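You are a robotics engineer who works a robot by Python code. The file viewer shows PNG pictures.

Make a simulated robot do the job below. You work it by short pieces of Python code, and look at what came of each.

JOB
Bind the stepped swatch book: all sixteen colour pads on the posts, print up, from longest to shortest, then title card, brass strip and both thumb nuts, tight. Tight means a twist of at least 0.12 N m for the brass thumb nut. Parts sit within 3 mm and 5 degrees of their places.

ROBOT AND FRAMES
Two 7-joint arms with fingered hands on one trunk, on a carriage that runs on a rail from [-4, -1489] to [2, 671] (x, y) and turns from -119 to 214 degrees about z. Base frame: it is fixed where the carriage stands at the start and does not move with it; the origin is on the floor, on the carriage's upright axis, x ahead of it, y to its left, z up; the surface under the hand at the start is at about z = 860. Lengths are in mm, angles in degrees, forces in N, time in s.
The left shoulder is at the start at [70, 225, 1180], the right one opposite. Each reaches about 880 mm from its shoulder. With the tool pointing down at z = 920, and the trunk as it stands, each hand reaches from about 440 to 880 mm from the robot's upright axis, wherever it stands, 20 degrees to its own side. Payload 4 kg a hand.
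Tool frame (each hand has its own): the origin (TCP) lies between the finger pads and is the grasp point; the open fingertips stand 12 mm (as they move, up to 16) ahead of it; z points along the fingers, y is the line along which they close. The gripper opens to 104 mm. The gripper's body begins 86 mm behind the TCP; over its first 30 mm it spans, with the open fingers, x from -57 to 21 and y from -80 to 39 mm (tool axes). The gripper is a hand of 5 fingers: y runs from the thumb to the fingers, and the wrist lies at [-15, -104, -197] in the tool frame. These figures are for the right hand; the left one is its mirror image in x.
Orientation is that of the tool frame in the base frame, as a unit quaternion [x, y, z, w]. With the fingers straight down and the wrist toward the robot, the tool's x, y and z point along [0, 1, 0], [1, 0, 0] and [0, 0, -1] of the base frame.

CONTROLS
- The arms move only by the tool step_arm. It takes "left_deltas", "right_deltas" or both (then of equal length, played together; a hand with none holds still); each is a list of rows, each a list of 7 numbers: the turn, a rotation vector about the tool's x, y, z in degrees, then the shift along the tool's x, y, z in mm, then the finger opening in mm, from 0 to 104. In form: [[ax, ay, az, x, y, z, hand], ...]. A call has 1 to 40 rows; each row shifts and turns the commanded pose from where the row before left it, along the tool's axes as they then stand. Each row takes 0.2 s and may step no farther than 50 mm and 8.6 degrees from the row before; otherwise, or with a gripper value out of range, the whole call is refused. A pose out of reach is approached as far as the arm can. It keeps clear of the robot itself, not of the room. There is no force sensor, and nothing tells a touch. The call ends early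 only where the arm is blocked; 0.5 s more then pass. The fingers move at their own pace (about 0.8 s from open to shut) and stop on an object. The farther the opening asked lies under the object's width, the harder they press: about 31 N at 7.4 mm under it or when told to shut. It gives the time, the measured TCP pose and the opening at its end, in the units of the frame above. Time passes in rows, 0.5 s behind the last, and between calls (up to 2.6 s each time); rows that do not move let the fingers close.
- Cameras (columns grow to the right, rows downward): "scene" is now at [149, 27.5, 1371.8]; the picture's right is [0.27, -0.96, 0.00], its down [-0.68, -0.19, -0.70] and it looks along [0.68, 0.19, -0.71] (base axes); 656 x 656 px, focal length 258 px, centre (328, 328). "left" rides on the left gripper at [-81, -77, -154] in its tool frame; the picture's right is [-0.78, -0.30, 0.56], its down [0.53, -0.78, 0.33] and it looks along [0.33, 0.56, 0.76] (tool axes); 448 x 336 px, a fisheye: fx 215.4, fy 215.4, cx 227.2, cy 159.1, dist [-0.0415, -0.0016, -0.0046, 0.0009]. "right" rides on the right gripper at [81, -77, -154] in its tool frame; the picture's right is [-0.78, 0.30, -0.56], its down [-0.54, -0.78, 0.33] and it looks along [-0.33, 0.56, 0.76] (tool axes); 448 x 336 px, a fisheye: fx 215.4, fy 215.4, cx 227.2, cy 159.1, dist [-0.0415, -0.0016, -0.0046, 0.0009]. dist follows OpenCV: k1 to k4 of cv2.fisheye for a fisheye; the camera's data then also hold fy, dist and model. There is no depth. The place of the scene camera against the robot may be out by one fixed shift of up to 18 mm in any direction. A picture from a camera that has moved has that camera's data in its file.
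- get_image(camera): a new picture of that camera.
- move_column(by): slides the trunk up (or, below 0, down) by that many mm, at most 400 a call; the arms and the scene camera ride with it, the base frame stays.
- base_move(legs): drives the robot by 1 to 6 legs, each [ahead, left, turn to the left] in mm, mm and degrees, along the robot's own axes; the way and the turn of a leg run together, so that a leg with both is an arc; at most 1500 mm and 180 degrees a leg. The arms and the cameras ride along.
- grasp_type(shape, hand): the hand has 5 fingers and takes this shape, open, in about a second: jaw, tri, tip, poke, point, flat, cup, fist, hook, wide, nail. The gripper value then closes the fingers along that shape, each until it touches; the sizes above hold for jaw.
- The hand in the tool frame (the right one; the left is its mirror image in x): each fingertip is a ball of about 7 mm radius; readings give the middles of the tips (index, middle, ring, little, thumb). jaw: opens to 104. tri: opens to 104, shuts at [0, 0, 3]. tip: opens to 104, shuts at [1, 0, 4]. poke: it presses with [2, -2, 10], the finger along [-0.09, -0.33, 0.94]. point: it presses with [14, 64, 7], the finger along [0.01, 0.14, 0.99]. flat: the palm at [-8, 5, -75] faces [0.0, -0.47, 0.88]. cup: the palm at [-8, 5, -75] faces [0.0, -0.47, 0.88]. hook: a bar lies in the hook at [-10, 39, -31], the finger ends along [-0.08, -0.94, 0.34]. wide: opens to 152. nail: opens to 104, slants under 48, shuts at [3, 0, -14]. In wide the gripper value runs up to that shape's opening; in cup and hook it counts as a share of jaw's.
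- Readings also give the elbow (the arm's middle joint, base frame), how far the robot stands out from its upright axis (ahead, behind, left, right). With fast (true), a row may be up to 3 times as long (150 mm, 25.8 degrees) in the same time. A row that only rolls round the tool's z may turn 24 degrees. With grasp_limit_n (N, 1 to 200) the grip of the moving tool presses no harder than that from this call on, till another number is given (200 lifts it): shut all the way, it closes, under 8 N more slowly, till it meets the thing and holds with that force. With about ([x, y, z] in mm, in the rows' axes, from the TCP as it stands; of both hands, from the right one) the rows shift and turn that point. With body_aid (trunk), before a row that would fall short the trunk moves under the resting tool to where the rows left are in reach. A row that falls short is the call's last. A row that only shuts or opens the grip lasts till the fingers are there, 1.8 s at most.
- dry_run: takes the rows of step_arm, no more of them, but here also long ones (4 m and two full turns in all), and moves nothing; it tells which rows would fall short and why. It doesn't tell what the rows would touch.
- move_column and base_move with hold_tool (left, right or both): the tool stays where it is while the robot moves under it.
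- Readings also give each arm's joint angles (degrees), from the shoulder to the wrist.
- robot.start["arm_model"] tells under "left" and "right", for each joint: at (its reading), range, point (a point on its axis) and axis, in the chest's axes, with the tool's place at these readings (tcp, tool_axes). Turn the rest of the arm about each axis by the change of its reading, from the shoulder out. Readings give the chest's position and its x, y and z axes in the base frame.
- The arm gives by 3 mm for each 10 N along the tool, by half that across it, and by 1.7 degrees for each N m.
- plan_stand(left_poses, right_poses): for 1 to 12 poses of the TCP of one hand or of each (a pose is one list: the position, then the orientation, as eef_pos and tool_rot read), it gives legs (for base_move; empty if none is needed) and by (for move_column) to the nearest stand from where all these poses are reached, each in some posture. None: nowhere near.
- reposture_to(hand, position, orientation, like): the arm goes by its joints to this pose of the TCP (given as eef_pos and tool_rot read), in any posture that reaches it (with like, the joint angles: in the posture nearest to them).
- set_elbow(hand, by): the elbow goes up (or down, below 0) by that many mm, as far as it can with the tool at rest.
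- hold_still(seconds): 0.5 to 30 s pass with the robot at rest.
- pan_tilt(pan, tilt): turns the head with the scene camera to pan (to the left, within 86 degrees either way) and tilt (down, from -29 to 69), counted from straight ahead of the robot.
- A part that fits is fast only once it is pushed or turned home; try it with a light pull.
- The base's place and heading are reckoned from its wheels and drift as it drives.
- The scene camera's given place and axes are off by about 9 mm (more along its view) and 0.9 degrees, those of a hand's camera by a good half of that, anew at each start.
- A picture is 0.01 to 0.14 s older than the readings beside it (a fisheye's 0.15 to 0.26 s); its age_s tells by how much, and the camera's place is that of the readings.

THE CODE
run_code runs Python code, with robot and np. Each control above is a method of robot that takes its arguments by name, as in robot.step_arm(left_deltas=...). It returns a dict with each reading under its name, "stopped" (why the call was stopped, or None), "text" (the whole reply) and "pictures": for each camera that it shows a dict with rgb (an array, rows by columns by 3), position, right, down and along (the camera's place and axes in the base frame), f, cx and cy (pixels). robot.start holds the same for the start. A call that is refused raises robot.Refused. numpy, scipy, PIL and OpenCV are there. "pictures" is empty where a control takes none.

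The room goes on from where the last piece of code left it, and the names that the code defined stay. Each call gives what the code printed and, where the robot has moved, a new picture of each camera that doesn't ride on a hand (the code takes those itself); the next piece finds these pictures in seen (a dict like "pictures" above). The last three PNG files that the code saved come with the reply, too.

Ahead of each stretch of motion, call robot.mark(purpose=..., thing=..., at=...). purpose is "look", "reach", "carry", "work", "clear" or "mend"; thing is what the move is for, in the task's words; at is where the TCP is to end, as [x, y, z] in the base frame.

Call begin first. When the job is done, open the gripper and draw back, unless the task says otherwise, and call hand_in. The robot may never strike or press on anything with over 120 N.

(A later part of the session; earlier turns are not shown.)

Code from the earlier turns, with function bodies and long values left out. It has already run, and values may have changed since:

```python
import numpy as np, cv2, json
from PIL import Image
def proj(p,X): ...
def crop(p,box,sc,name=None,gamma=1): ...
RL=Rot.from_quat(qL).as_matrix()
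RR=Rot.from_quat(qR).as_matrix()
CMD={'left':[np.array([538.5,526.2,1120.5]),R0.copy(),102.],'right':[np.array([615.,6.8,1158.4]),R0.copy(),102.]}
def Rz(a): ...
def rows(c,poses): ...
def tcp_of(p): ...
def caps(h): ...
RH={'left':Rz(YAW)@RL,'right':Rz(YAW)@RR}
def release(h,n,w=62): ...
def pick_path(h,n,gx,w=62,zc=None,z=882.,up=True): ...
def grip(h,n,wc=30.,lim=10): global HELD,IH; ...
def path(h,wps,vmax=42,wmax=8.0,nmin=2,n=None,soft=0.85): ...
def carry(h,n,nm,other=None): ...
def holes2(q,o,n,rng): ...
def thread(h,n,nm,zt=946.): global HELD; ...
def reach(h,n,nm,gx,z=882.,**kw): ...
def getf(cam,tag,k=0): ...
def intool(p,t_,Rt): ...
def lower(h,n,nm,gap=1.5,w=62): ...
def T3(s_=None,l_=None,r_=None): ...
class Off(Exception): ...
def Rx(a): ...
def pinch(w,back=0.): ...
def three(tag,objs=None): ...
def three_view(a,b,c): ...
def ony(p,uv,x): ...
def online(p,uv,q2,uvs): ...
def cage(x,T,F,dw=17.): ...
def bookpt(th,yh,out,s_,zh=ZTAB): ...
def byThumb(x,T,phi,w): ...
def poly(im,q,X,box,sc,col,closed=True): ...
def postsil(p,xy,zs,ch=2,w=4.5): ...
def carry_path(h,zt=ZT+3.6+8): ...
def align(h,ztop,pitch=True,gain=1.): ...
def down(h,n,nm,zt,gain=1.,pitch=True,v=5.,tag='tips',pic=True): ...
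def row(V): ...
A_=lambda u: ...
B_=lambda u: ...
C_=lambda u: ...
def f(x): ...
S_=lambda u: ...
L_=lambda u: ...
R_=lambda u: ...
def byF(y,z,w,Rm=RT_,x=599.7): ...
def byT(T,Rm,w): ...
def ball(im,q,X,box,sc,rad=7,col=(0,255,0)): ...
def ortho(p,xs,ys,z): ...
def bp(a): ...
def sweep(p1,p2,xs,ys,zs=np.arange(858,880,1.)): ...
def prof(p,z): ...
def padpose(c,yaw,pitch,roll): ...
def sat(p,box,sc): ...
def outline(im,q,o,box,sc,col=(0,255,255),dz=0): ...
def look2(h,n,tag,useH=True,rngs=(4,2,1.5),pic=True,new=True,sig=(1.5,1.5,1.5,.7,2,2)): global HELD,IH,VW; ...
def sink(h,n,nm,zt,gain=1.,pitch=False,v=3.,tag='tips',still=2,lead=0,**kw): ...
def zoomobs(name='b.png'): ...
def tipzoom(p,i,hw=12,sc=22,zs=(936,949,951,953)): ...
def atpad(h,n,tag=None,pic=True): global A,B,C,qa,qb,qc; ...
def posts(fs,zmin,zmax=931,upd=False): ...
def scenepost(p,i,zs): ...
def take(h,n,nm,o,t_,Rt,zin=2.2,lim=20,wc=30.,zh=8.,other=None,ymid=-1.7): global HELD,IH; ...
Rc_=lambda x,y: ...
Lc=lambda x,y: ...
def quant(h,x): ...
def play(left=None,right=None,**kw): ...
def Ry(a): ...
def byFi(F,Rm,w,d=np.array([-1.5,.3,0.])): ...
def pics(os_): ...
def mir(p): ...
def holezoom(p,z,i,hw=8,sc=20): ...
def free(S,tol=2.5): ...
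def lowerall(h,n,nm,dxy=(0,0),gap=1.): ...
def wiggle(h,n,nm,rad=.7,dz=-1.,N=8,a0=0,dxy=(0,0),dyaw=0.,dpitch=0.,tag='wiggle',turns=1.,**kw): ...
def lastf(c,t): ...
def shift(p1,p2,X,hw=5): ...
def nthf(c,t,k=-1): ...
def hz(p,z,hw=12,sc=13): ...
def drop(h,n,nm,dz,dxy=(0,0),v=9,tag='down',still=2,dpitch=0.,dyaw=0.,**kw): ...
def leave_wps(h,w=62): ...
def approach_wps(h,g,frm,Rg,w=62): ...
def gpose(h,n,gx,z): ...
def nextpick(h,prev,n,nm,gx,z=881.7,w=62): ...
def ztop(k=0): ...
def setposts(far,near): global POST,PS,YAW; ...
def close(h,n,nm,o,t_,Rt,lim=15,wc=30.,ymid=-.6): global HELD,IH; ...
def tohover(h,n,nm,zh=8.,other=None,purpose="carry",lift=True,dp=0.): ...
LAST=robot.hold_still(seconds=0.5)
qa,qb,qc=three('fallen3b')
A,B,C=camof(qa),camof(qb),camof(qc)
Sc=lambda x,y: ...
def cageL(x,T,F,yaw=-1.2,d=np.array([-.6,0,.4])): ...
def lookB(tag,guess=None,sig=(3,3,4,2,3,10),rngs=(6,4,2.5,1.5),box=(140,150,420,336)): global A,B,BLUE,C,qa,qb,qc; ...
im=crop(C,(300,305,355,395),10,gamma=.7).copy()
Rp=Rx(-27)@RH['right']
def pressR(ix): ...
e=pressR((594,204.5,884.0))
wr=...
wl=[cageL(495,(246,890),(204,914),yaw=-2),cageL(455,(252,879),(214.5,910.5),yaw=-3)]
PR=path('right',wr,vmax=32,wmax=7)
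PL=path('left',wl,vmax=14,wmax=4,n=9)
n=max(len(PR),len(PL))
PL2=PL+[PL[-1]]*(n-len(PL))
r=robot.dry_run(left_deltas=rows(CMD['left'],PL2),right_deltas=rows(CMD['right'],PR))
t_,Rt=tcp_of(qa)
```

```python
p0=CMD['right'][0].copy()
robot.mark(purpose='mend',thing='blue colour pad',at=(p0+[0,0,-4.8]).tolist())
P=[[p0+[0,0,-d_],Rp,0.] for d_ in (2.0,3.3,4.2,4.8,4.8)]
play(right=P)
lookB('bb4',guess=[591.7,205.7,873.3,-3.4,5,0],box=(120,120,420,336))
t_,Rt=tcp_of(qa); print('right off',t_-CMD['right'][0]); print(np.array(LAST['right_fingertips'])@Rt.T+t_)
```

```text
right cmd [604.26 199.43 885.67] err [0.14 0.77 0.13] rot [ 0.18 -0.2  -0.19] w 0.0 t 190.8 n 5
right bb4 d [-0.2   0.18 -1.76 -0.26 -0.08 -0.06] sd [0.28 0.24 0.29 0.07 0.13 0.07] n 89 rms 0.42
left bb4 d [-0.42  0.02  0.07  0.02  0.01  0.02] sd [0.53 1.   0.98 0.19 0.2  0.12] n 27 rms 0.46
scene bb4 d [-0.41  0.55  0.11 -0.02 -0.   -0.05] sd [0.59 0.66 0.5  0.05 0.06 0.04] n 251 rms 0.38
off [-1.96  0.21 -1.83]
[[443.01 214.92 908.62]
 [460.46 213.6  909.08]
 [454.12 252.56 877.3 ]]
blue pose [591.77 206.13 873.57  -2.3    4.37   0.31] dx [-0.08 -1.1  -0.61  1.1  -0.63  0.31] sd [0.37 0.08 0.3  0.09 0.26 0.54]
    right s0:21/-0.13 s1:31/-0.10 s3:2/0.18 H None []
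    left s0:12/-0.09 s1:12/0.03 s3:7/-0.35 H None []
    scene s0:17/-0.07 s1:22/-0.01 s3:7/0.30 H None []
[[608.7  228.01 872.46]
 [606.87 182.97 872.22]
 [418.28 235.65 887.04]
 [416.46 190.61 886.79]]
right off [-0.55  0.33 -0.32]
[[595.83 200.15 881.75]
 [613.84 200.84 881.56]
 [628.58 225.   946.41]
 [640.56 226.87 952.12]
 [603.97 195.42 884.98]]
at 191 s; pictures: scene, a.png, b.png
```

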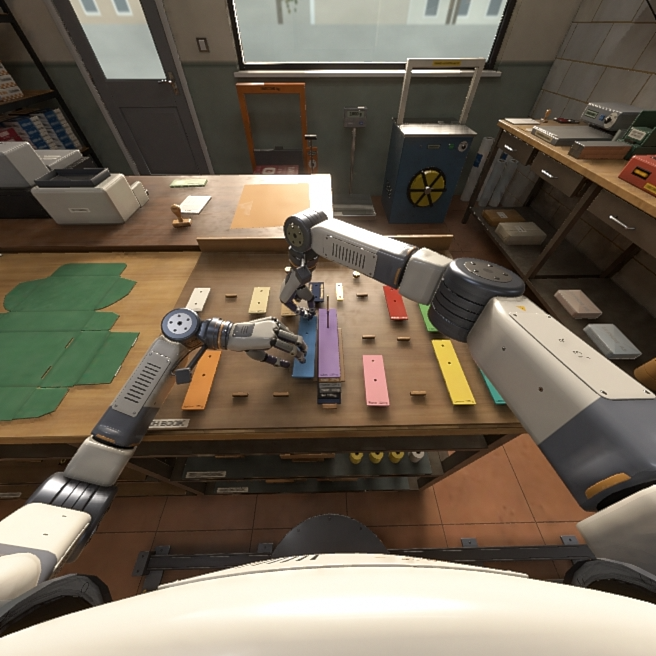

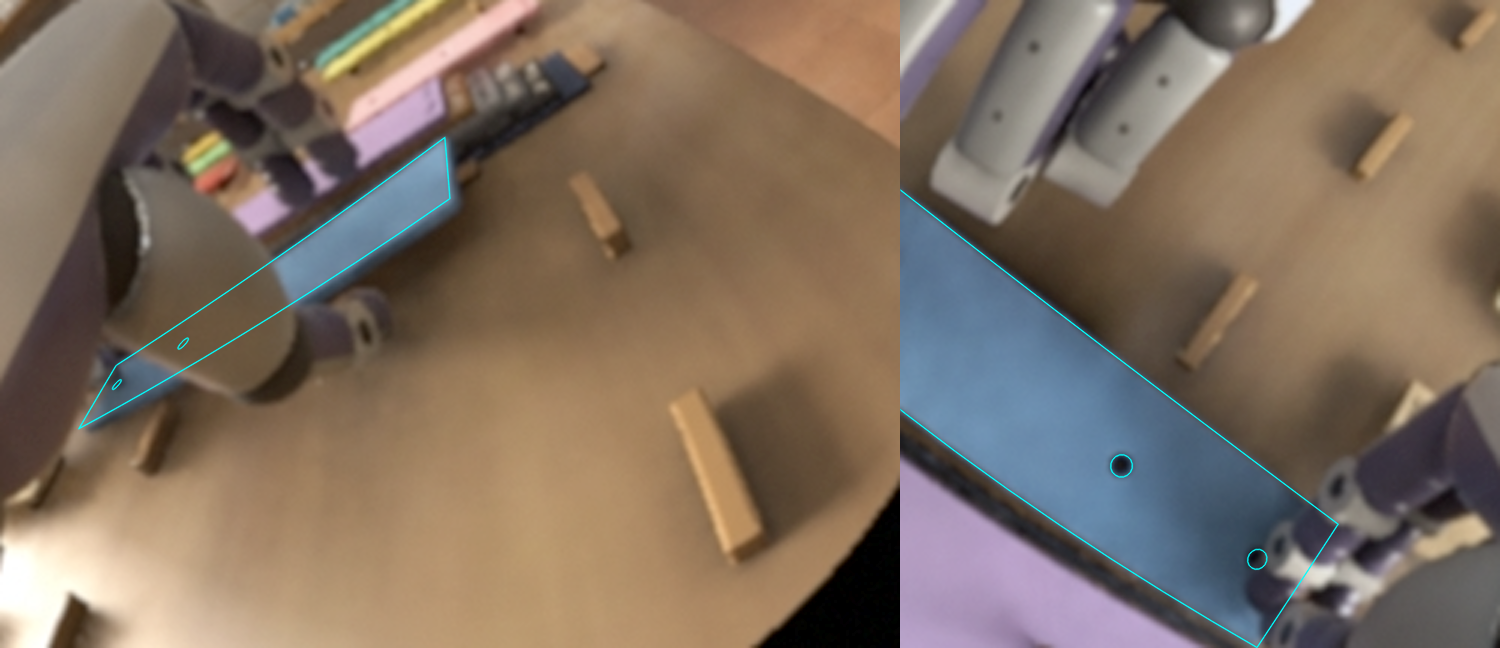

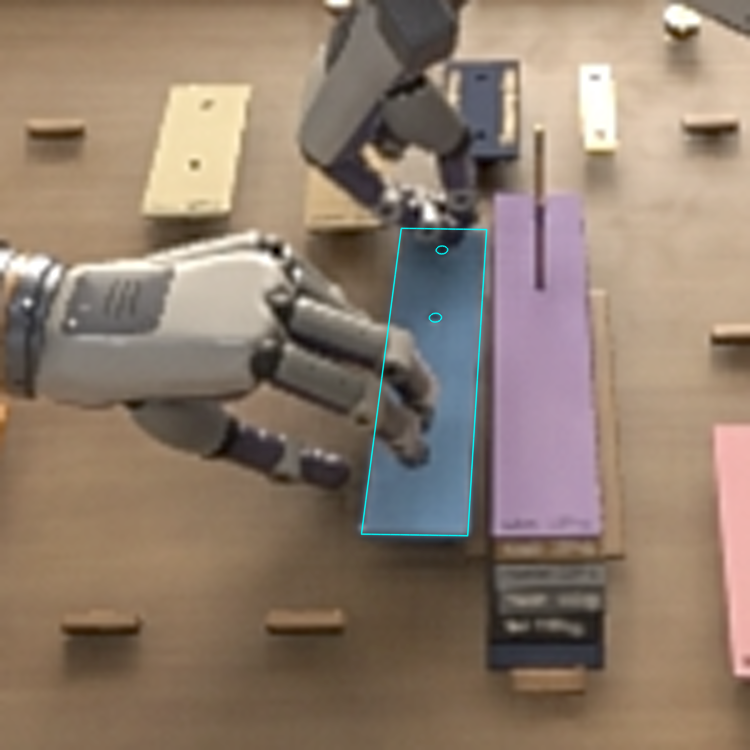

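```python
dL=np.array([-1.5,.5,-1.3])
def cg(x,T,w=34,tilt=40,yaw=-2.3):
    Rm=Rz(yaw)@Rx(-tilt)@RL; return [np.r_[x,T]-Rm@np.array([0,-(w/2+8.3),2.9])-dL,Rm,float(w)]
w0=CMD['left'][2]
wl=[cg(443,(243,875.7),w0),cg(446,(231,875.7),w0),cg(484,(227.5,876.2),w0)]
robot.mark(purpose='mend',thing='blue colour pad',at=wl[-1][0].tolist())
P=path('left',wl,vmax=7,wmax=4,soft=.5); print(len(P))
play(left=P+[P[-1]])
lookB('bb5',guess=[591.7,205.7,874,-2.3,7.5,0.5],box=(120,120,420,336),sig=(3,3,4,3,3,10))
```

```text
14
left cmd [484.8  209.51 895.97] err [-3.4  -0.21  0.83] rot [-0.23  0.34 -0.14] w 33.8 t 194.3 n 15
Traceback (most recent call last):
  File "code149", line 8, in <module>
    play(left=P+[P[-1]])
    ~~~~^^^^^^^^^^^^^^^^
  File "code108", line 14, in play
    def play(left=None,right=None,**kw): return _play1(left=quant('left',left),right=quant('right',right),**kw)
                                                ~~~~~~^^^^^^^^^^^^^^^^^^^^^^^^^^^^^^^^^^^^^^^^^^^^^^^^^^^^^^^^^
  File "code39", line 9, in play
    if e>tol or er>tol*.4 or r['stopped']: raise Off('%s is off by %.1f mm, %.1f deg'%(h,e,er))
                                           ^^^^^^^^^^^^^^^^^^^^^^^^^^^^^^^^^^^^^^^^^^^^^^^^^^^^
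Off: left is off by 3.5 mm, 0.4 deg
at 194 s; pictures: scene
```

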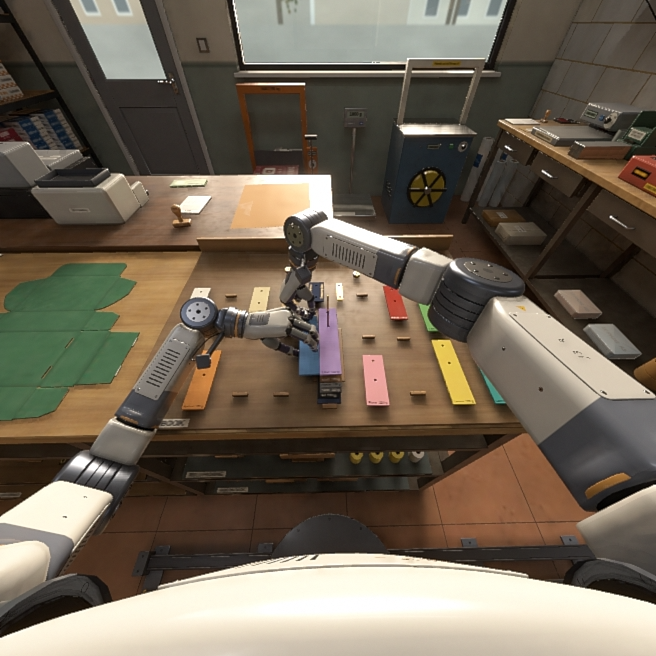

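```python
lookB('bb5',guess=[591.7,204.7,874,1.2,5.5,0.5],box=(120,120,420,336),sig=(3,3,4,3,3,10))
Image.fromarray(np.hstack([crop(qb,(120,120,420,336),3,gamma=.7),crop(qa,(0,20,300,236),3,gamma=.7)])).save('c.png')
```

```text
right bb5 d [-0.23  0.49 -2.23 -0.24 -0.04 -0.07] sd [0.28 0.24 0.29 0.07 0.13 0.07] n 89 rms 0.42
left bb5 d [ 1.03 -0.06 -0.06  0.16  0.    0.06] sd [0.67 0.95 0.61 0.16 0.19 0.15] n 23 rms 0.61
scene bb5 d [-0.32  0.65  0.07 -0.03  0.   -0.08] sd [0.62 0.7  0.48 0.06 0.07 0.05] n 216 rms 0.41
off [-3.45 -0.45 -0.52]
[[471.77 188.42 907.96]
 [489.23 187.26 908.42]
 [483.04 225.66 876.71]]
blue pose [591.3  205.07 875.     2.32   7.08   1.13] dx [-0.11 -1.17  3.19  1.12  1.58  0.63] sd [0.24 0.14 0.3  0.12 0.26 0.46]
    right s0:5/0.01 s1:9/-0.19 s3:7/0.07 H None []
    left s0:13/0.08 s1:12/-0.03 s3:7/-0.28 H None []
    scene s0:14/-0.18 s1:5/0.31 s3:7/-0.13 H None []
[[606.38 228.24 873.46]
 [608.1  183.2  872.58]
 [416.87 220.55 897.01]
 [418.59 175.52 896.13]]
at 194 s; pictures: a.png, b.png, c.png
```

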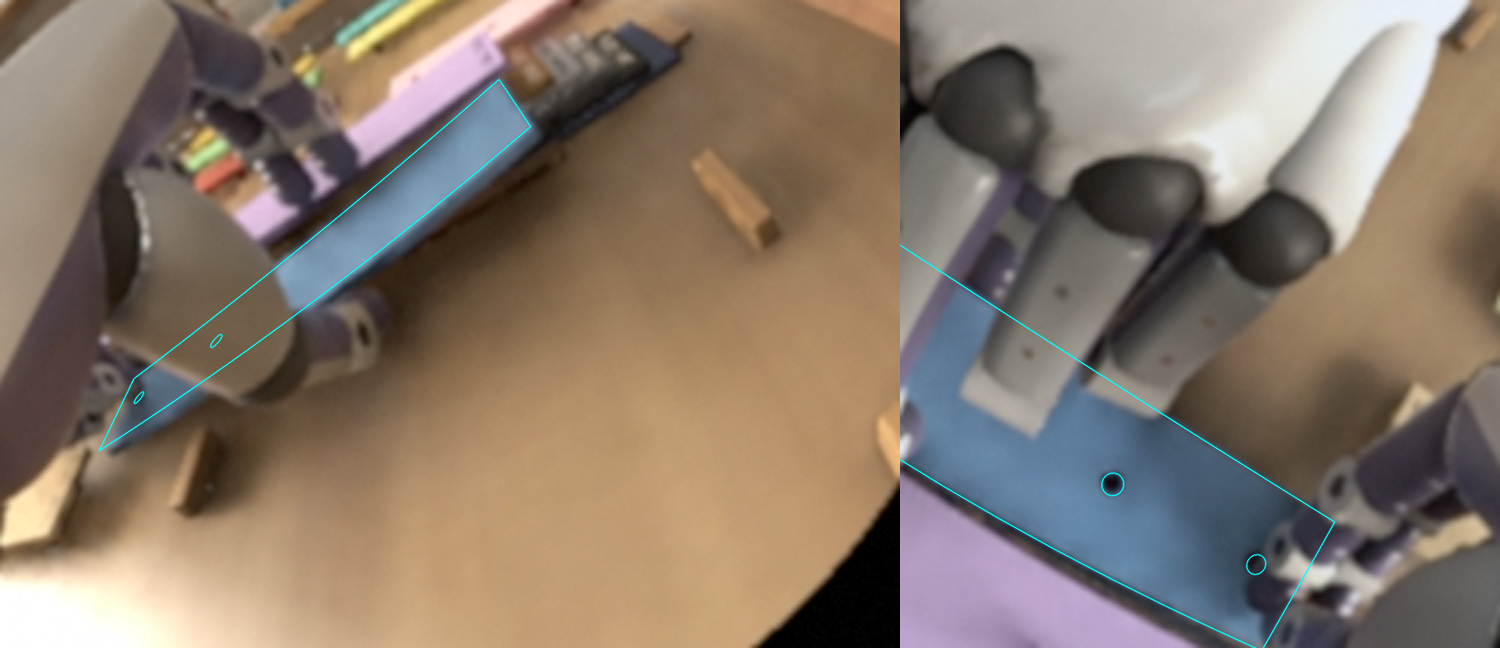

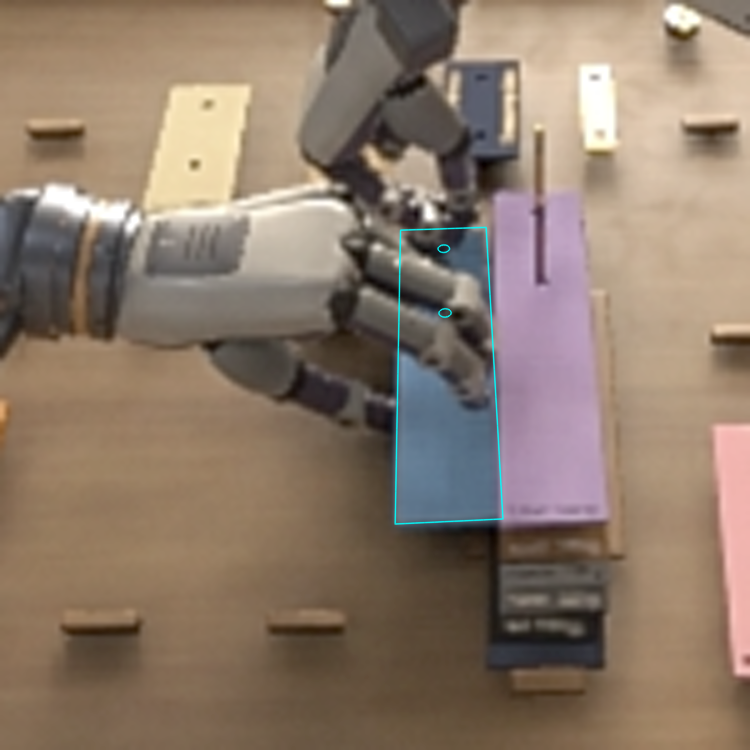

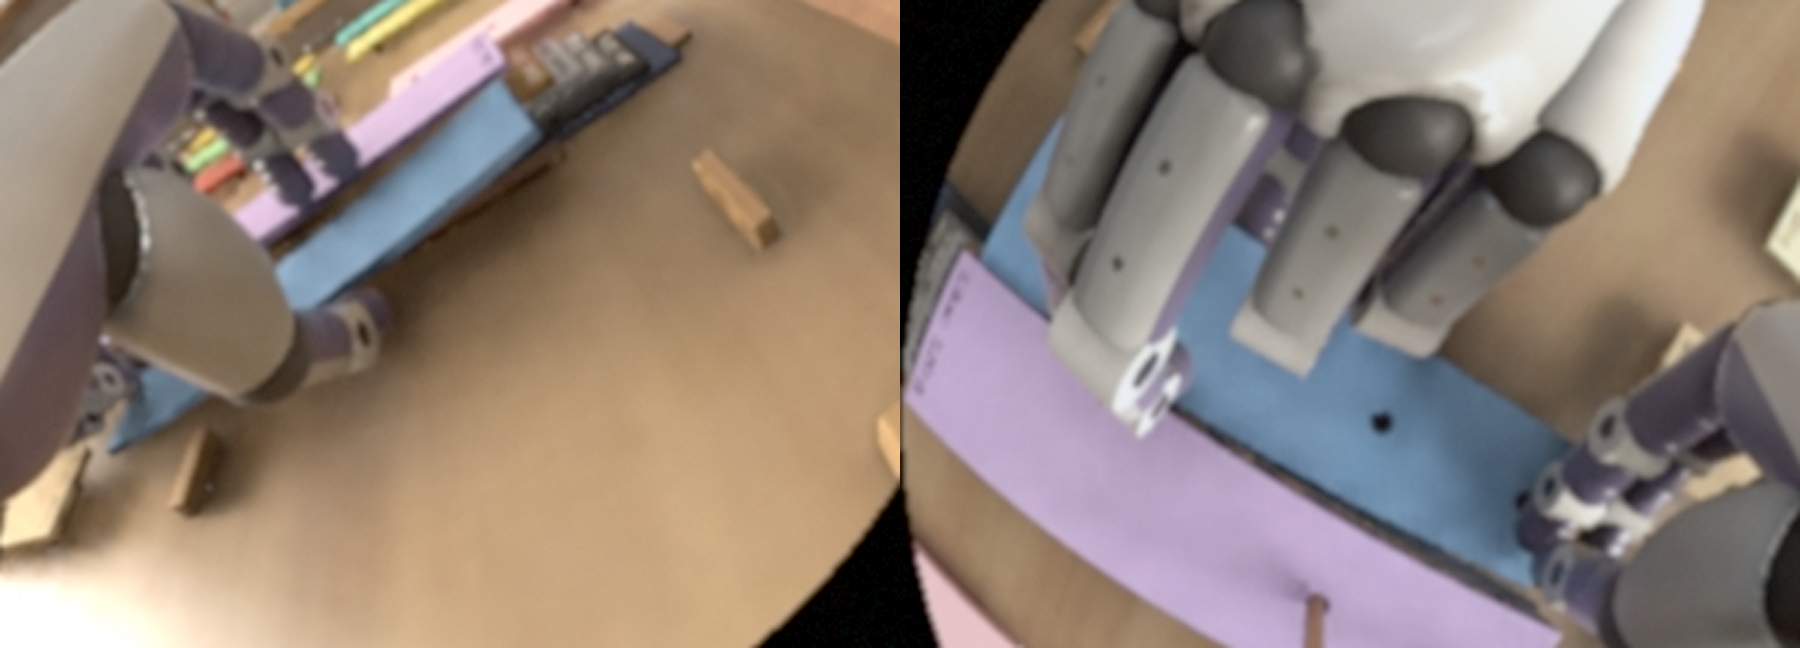

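```python
p0,R0,w0=CMD['left']
wl=[[p0+[-1,4,0.6],R0,w0],[p0+[-2,8.5,1.0],R0,w0]]
robot.mark(purpose='mend',thing='blue colour pad',at=wl[-1][0].tolist())
P=path('left',wl,vmax=2.5,soft=.5); print(len(P))
play(left=P+[P[-1]],tol=5)
lookB('bb6',guess=[591.5,205.5,874.6,-1.3,7,0.5],box=(120,120,420,336),sig=(3,3,4,3,3,10))
Image.fromarray(np.hstack([crop(qb,(120,120,420,336),3,gamma=.7),crop(qa,(0,20,300,236),3,gamma=.7)])).save('c.png')
```

```text
6
left cmd [482.8  218.01 896.97] err [-1.6  -2.11 -0.17] rot [-0.24  0.05  0.09] w 33.8 t 195.8 n 7
right bb6 d [-0.32  0.48 -2.2  -0.25 -0.06 -0.06] sd [0.28 0.24 0.29 0.07 0.13 0.07] n 89 rms 0.45
left bb6 d [ 0.24 -0.    0.07  0.07  0.    0.06] sd [0.54 1.   0.58 0.17 0.19 0.16] n 20 rms 0.45
scene bb6 d [-0.31  0.69  0.06 -0.03  0.01 -0.07] sd [0.63 0.71 0.48 0.06 0.07 0.05] n 212 rms 0.41
off [-1.46 -1.46 -0.68]
[[471.78 195.91 908.82]
 [489.25 194.78 909.3 ]
 [483.02 233.11 877.52]]
blue pose [591.36 205.18 874.41   1.89   4.48   0.86] dx [-0.47 -4.75 -3.7   3.19 -2.52  0.36] sd [0.32 0.17 0.32 0.17 0.3  0.49]
    right s0:11/-0.07 s1:6/0.00 s3:3/0.40 H None []
    left s0:12/0.03 s1:16/-0.00 s3:7/-0.53 H None []
    scene s0:14/-0.03 s3:6/-0.04 H None []
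[[606.66 228.23 873.49]
 [608.09 183.18 872.81]
 [416.22 221.94 888.41]
 [417.66 176.9  887.74]]
at 196 s; pictures: scene, a.png, b.png, c.png
```

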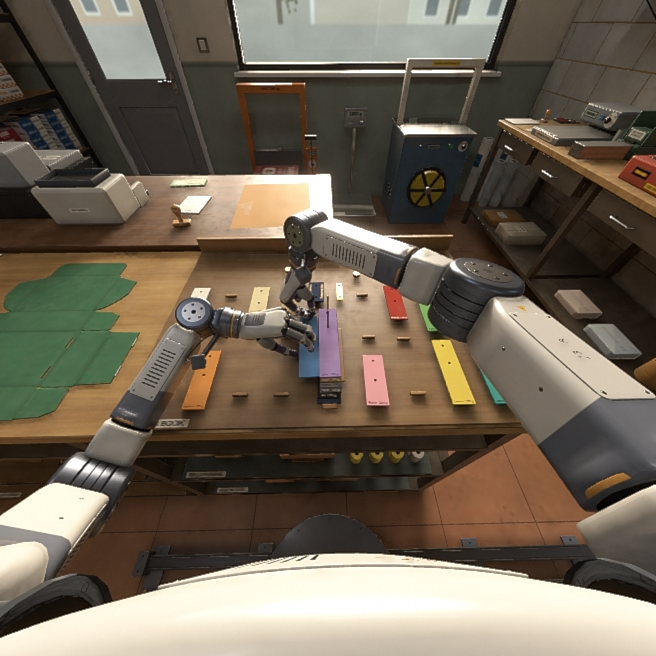

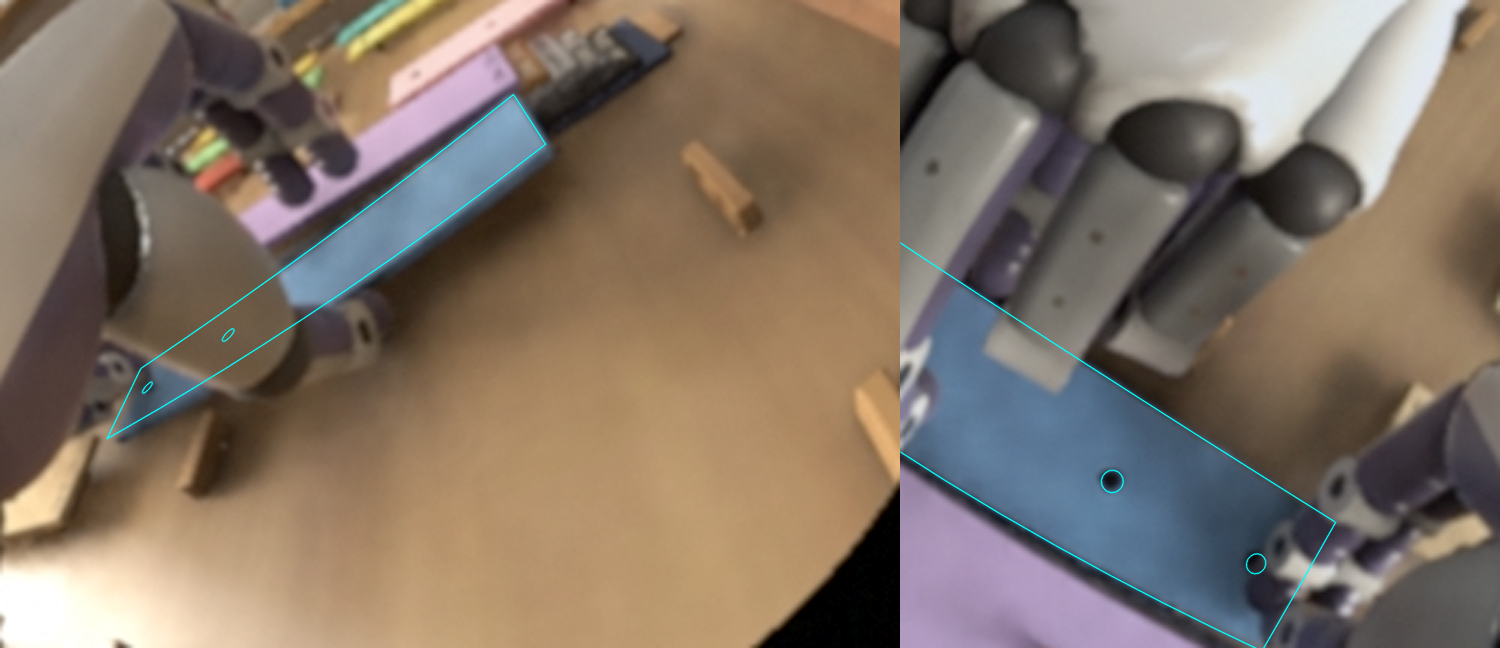

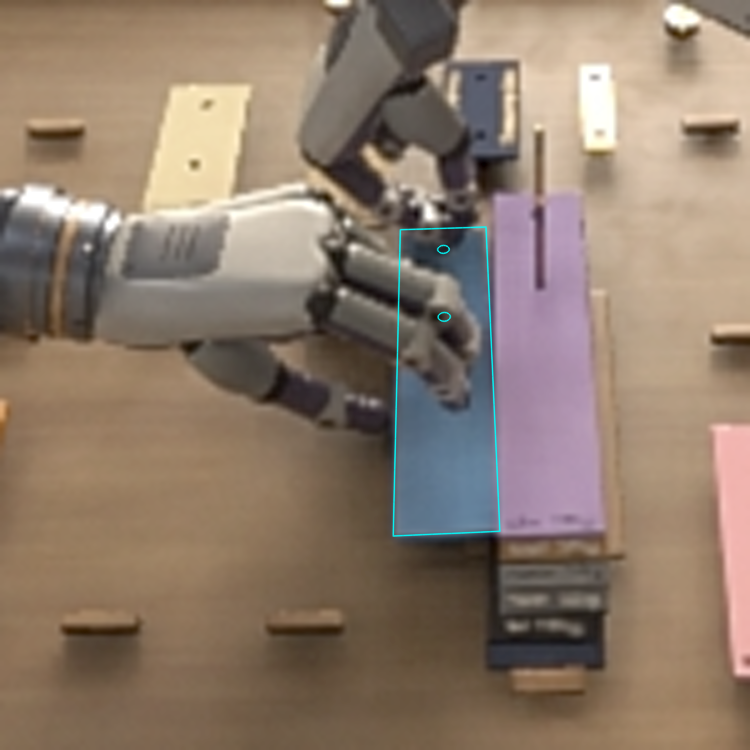

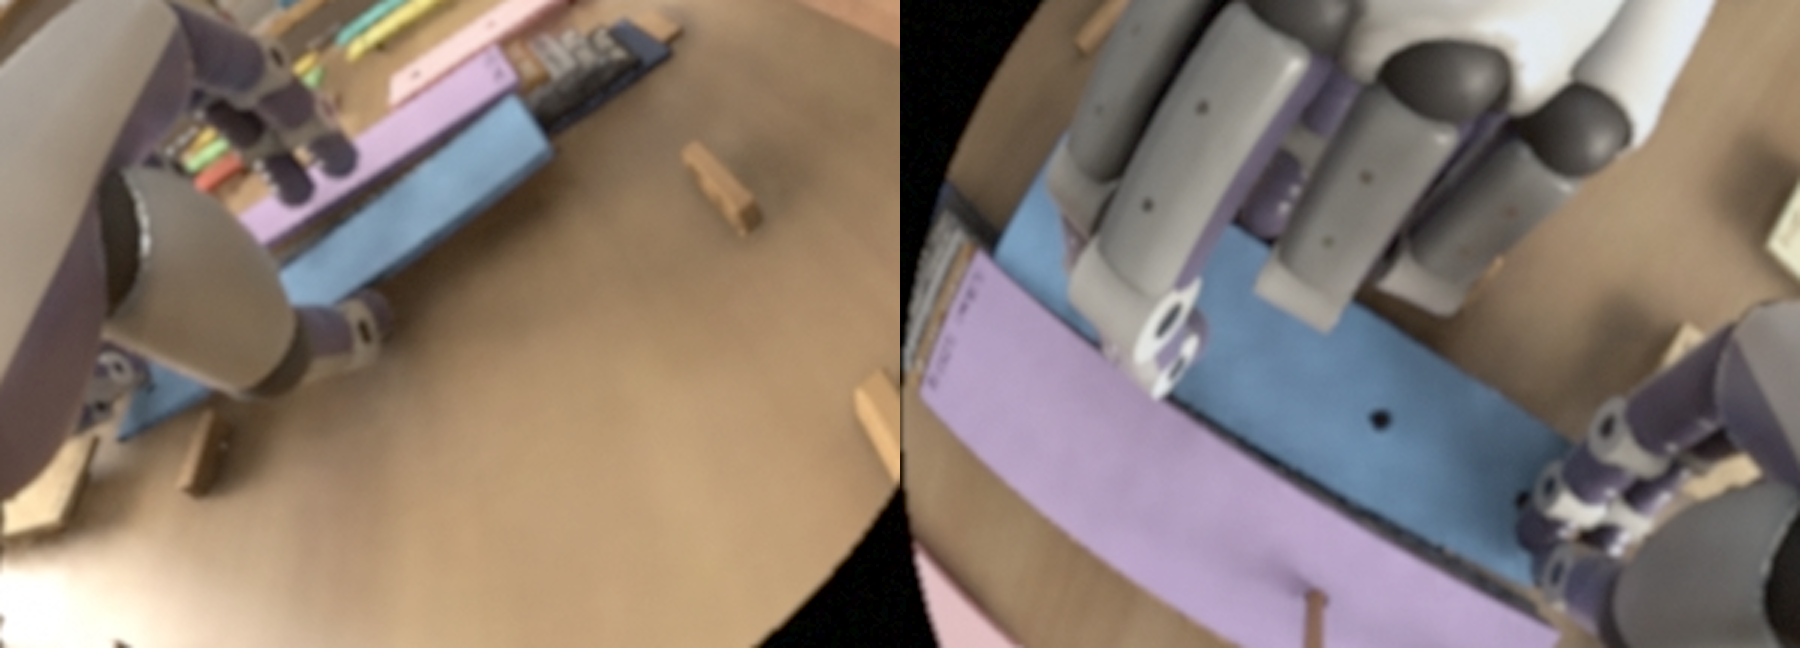

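```python
dL=np.array([-.8,-.7,-.8]); w0=CMD['left'][2]
wl=[cg(462,(235,877.6),w0,yaw=0),cg(447,(233,877.0),w0,yaw=1),cg(446,(229.0,876.8),w0,yaw=1)]
robot.mark(purpose='mend',thing='blue colour pad',at=wl[-1][0].tolist())
P=path('left',wl,vmax=7,wmax=3,soft=.85); print(len(P))
play(left=P+[P[-1]],tol=5)
lookB('bb7',box=(120,120,420,336),sig=(3,3,4,3,3,10))
Image.fromarray(np.hstack([crop(qb,(120,120,420,336),3,gamma=.7),crop(qa,(0,20,300,236),3,gamma=.7)])).save('c.png')
```

```text
9
left cmd [447.11 212.2  896.07] err [-0.21  1.5   1.03] rot [ 0.12 -0.23 -0.3 ] w 35.2 t 198.0 n 10
right bb7 d [-0.36  0.43 -2.17 -0.25 -0.07 -0.07] sd [0.28 0.26 0.3  0.07 0.13 0.07] n 87 rms 0.44
left bb7 d [-0.76  0.2  -0.61  0.06  0.04 -0.13] sd [0.45 0.94 0.59 0.14 0.19 0.1 ] n 41 rms 0.31
scene bb7 d [-0.35  0.58  0.18 -0.02  0.   -0.06] sd [0.6  0.66 0.54 0.05 0.07 0.04] n 252 rms 0.37
off [-1.81 -0.11 -0.78]
[[436.69 190.9  907.59]
 [454.19 190.62 908.17]
 [445.06 230.52 876.48]]
blue pose [590.47 205.03 874.1    1.91   4.54   0.7 ] dx [-0.88 -0.19 -0.22  0.02  0.06 -0.16] sd [0.51 0.11 0.26 0.13 0.2  0.57]
    right s0:19/-0.01 s1:6/-0.14 H None []
    left s0:11/0.11 s1:14/-0.04 s3:7/-0.18 H None []
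    scene s0:15/-0.07 s3:6/0.34 H None []
[[605.76 228.09 873.1 ]
 [607.22 183.04 872.55]
 [415.34 221.72 888.23]
 [416.8  176.67 887.68]]
at 198 s; pictures: scene, a.png, b.png, c.png
```

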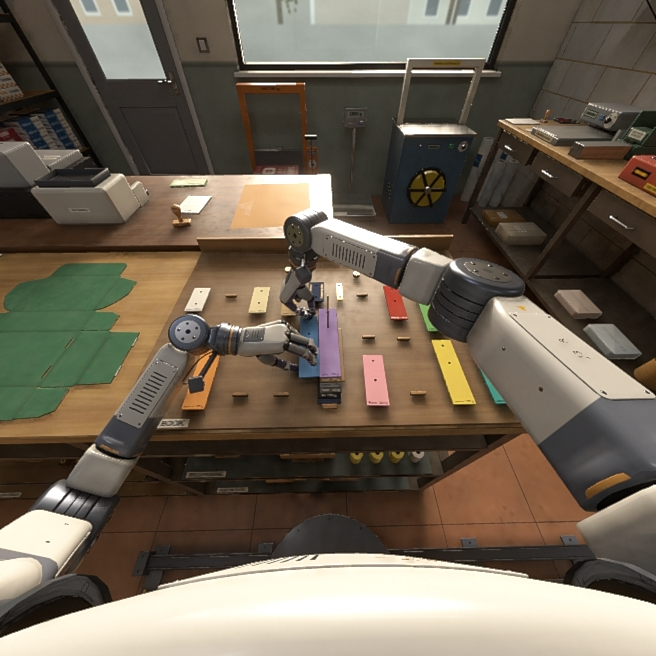

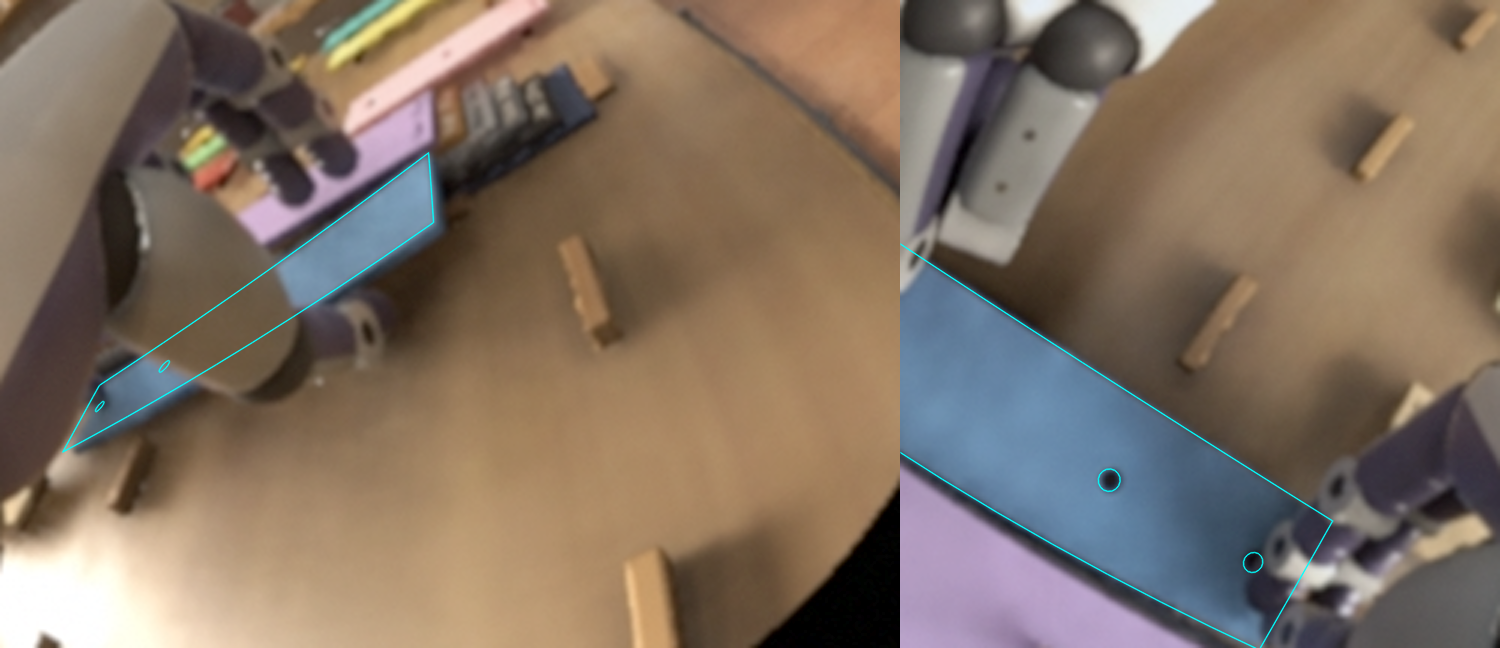

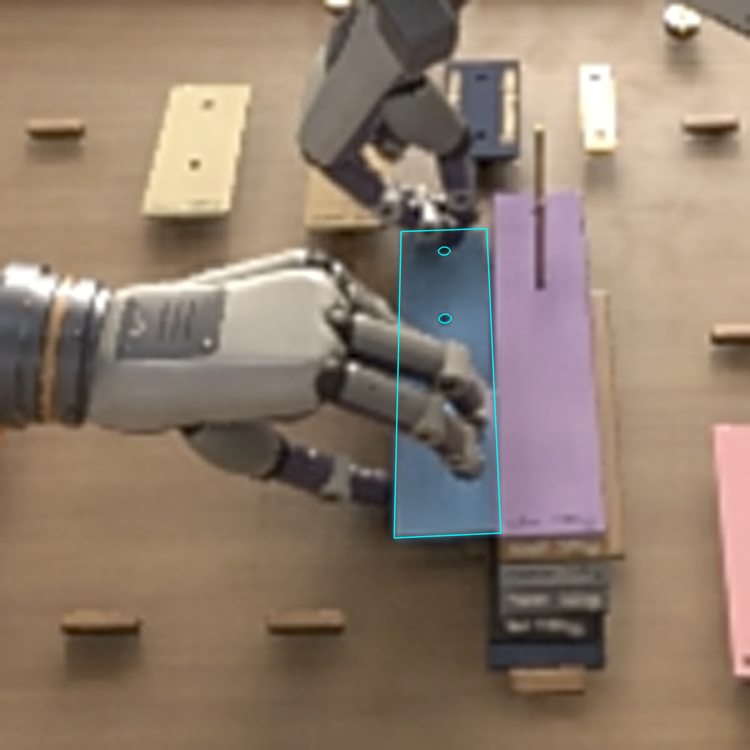

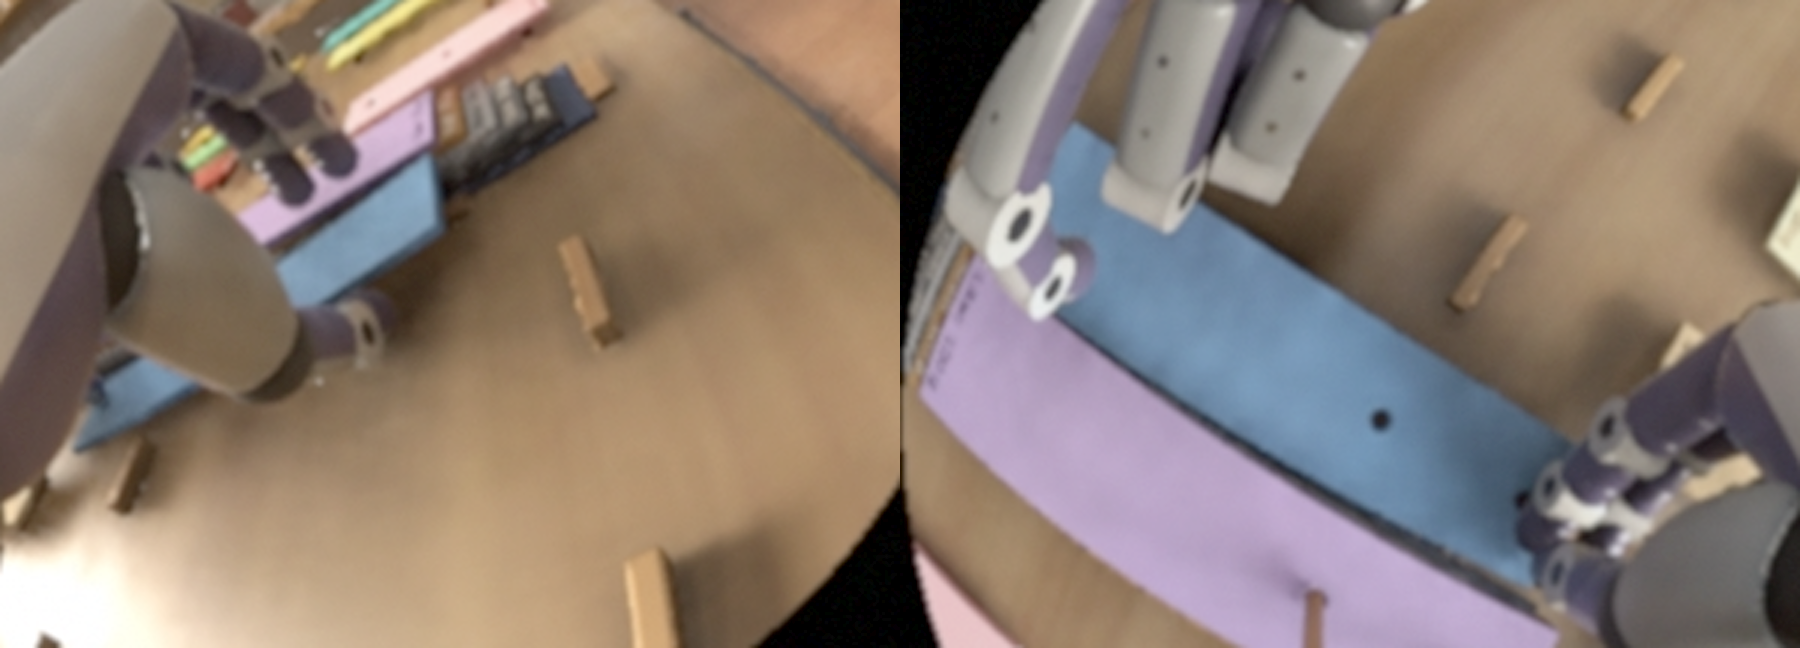

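```python
dL=np.array([-1.5,.6,-.8])
Ts=[(229,876.5),(227.7,876.7),(226.6,877.2),(225.4,878.2),(224,879.6),(222.5,881),(220.8,882.6),(219,884.2),(217.5,885.4),(216.5,886.2),(216.5,886.2)]
PL=[cg(446,T,w0,yaw=1) for T in Ts]
p0=CMD['right'][0].copy()
dz=[0,0,1.2,3,6,11,18,27,35,40,42]
PR=[[p0+[d_*.3,d_*.05,d_],Rp,0.] for d_ in dz]
robot.mark(purpose='mend',thing='blue colour pad',at=PL[-1][0].tolist())
play(left=PL,right=PR,tol=5)
lookB('bb8',guess=[591,202,881,0.5,3.5,20],box=(120,120,420,336),sig=(3,4,5,3,4,12))
Image.fromarray(np.hstack([crop(qb,(120,120,420,336),3,gamma=.7),crop(qa,(0,20,300,236),3,gamma=.7)])).save('c.png')
```

```text
left cmd [447.81 198.4  905.47] err [-0.71 -1.2  -2.37] rot [ 0.12 -0.13 -0.34] w 32.8 t 200.5 n 11
right cmd [616.86 201.53 927.67] err [-1.16  0.27 -0.07] rot [-0.07 -0.28 -0.05] w 0.0 t 200.5 n 11
right bb8 d [-0.23  1.11 -1.2  -0.08 -0.02 -0.12] sd [0.31 0.3  0.28 0.08 0.16 0.05] n 89 rms 0.33
left bb8 d [-0.25  0.29 -0.52  0.01 -0.02 -0.02] sd [0.46 0.92 0.57 0.15 0.19 0.1 ] n 39 rms 0.28
scene bb8 d [-0.28  0.3   0.02 -0.01  0.   -0.03] sd [0.56 0.64 0.51 0.05 0.06 0.04] n 279 rms 0.31
off [-1.28 -1.54 -2.6 ]
[[437.92 175.71 915.24]
 [455.42 175.43 915.82]
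 [446.48 214.35 884.98]]
blue pose [592.7  200.36 885.18   1.18   4.05  18.67] dx [ 1.77 -2.58  4.94  0.68  0.55 -1.33] sd [0.87 0.41 1.37 0.53 0.49 3.93]
    right s0:13/0.02 s2:2/-0.05 H None []
    left s3:3/-0.01 H None []
    scene s0:6/0.01 s2:4/0.01 s3:6/-0.17 H None []
[[608.8  222.05 891.24]
 [608.66 179.33 876.84]
 [418.2  218.13 904.74]
 [418.06 175.41 890.34]]
at 201 s; pictures: scene, a.png, b.png, c.png
```

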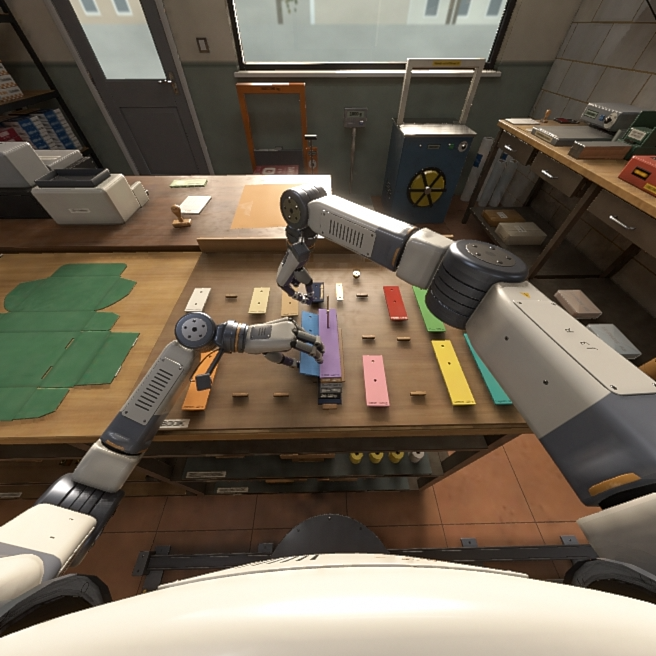

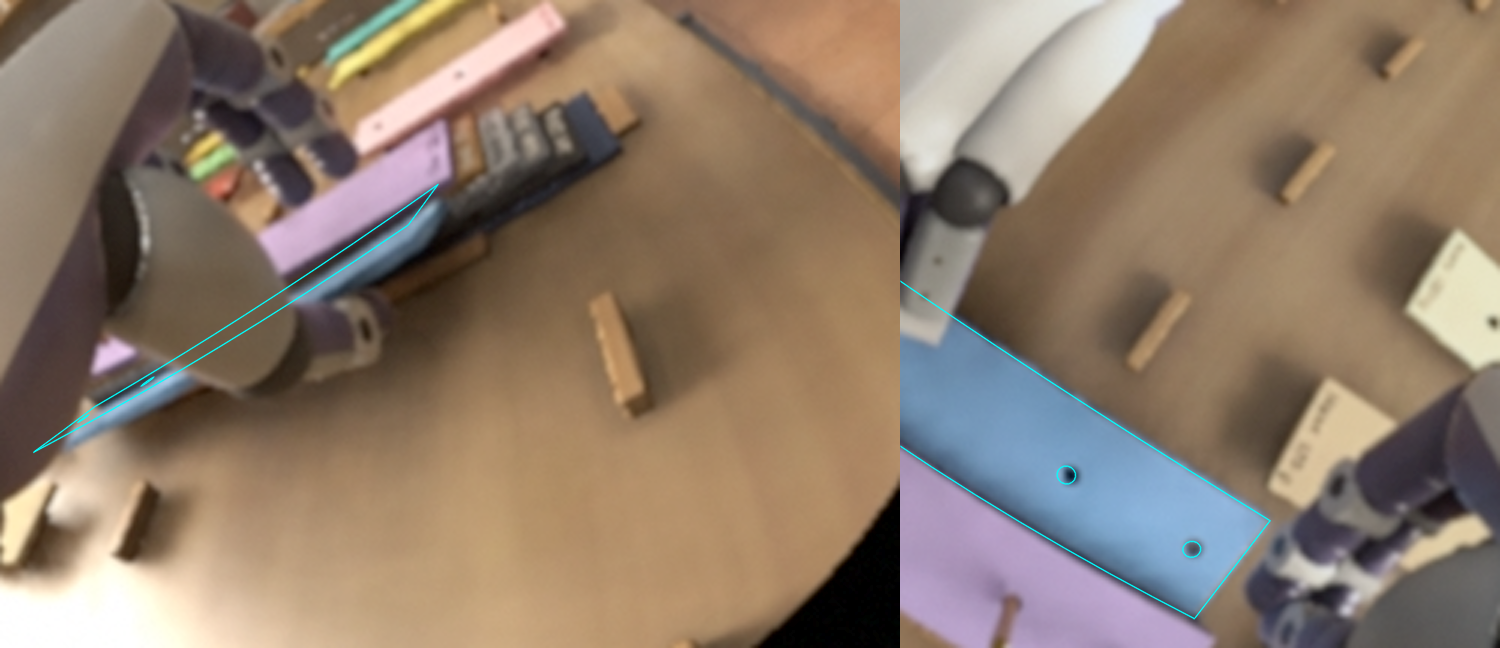

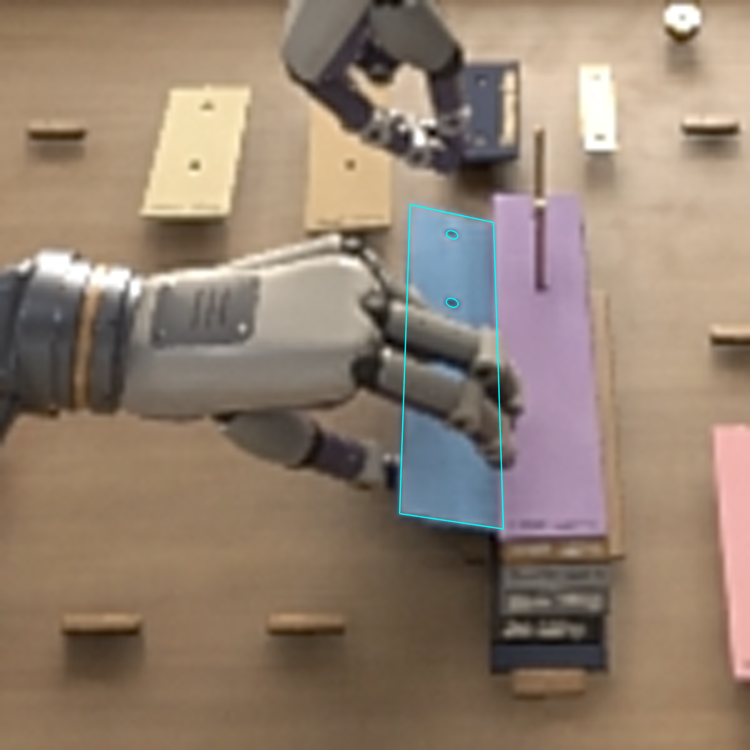

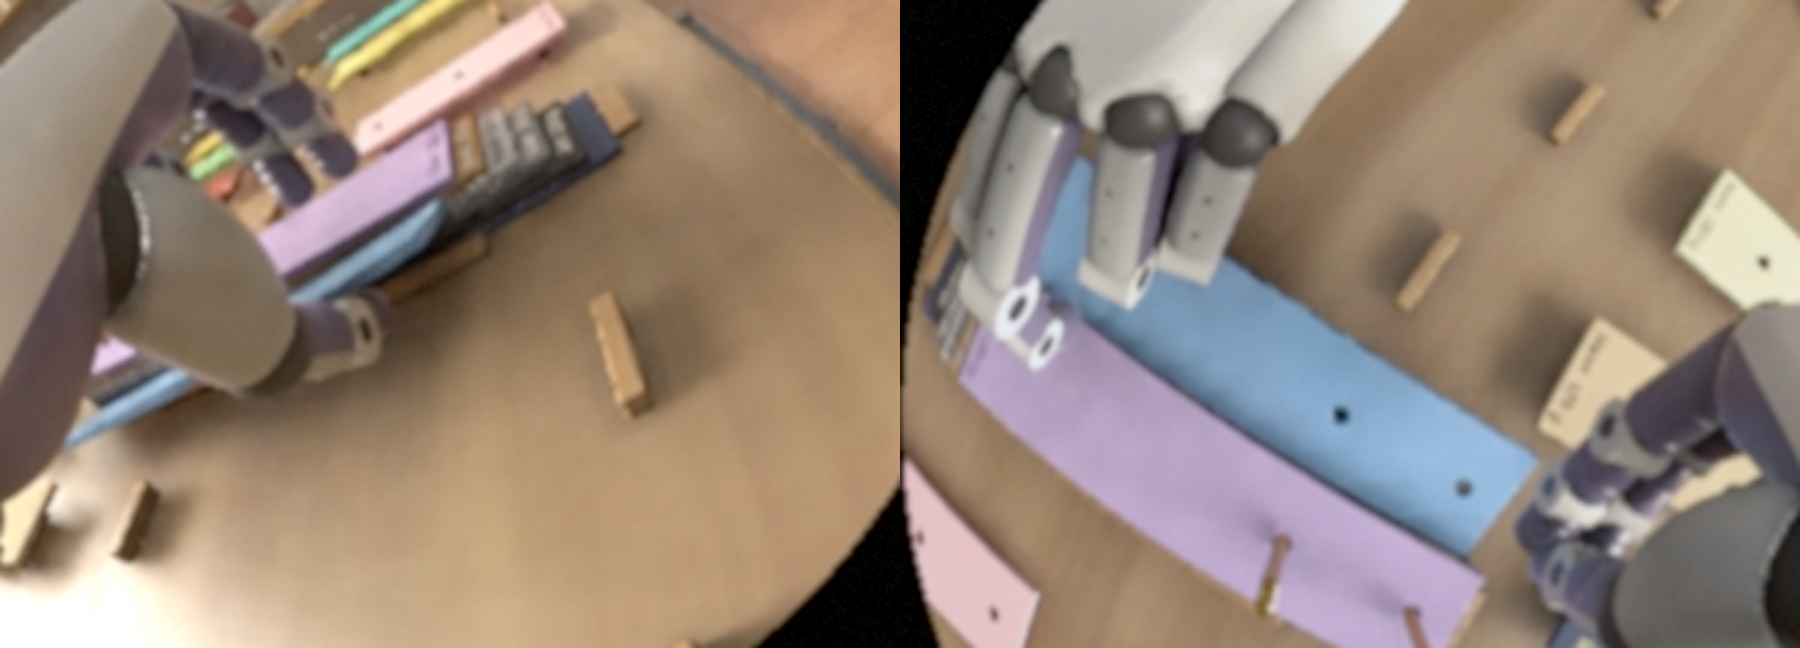

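```python
dL=np.array([-1.3,-.5,-1.5])
wl=[cg(446.5,(210.5,890),w0,yaw=1),cg(446.5,(206,893.3),w0,yaw=1),cg(446.5,(202.5,894.7),w0,yaw=1)]
robot.mark(purpose='mend',thing='blue colour pad',at=wl[-1][0].tolist())
P=path('left',wl,vmax=3.2,wmax=3,soft=.5); print(len(P))
play(left=P+[P[-1]],tol=5)
lookB('bb9',guess=[592,192,890,1,3,48],box=(120,120,420,336),sig=(3,4,5,3,4,12))
Image.fromarray(np.hstack([crop(qb,(120,120,420,336),3,gamma=.7),crop(qa,(0,20,300,236),3,gamma=.7)])).save('c.png')
```

```text
8
left cmd [448.11 185.5  914.67] err [ 0.39 -0.8  -0.77] rot [ 0.01 -0.08  0.13] w 32.8 t 202.7 n 9
right bb9 d [-0.21  0.7  -1.28 -0.08 -0.02 -0.12] sd [0.31 0.3  0.27 0.08 0.16 0.05] n 91 rms 0.31
left bb9 d [-1.15  0.4  -0.93  0.1  -0.03 -0.52] sd [0.39 0.84 0.5  0.17 0.16 0.09] n 59 rms 0.47
scene bb9 d [-0.22  0.29  0.09 -0.    0.01 -0.04] sd [0.56 0.63 0.5  0.05 0.06 0.04] n 271 rms 0.3
off [-1.68 -0.47 -2.62]
[[437.89 163.85 924.42]
 [455.4  163.61 924.96]
 [446.3  202.53 894.17]]
blue pose [595.93 195.26 887.1    2.18   4.47  40.32] dx [ 4.11  1.63 -0.86  1.18  1.47 -7.68] sd [0.62 0.42 0.48 0.34 0.55 1.36]
    right s0:14/0.12 s2:5/0.07 H None []
    left s0:7/0.27 s3:6/0.02 H None []
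    scene s0:13/-0.22 s2:6/-0.89 s3:6/0.29 H None []
[[612.43 213.08 900.38]
 [611.46 178.66 871.31]
 [422.02 205.85 915.27]
 [421.06 171.42 886.19]]
at 203 s; pictures: scene, a.png, b.png, c.png
```

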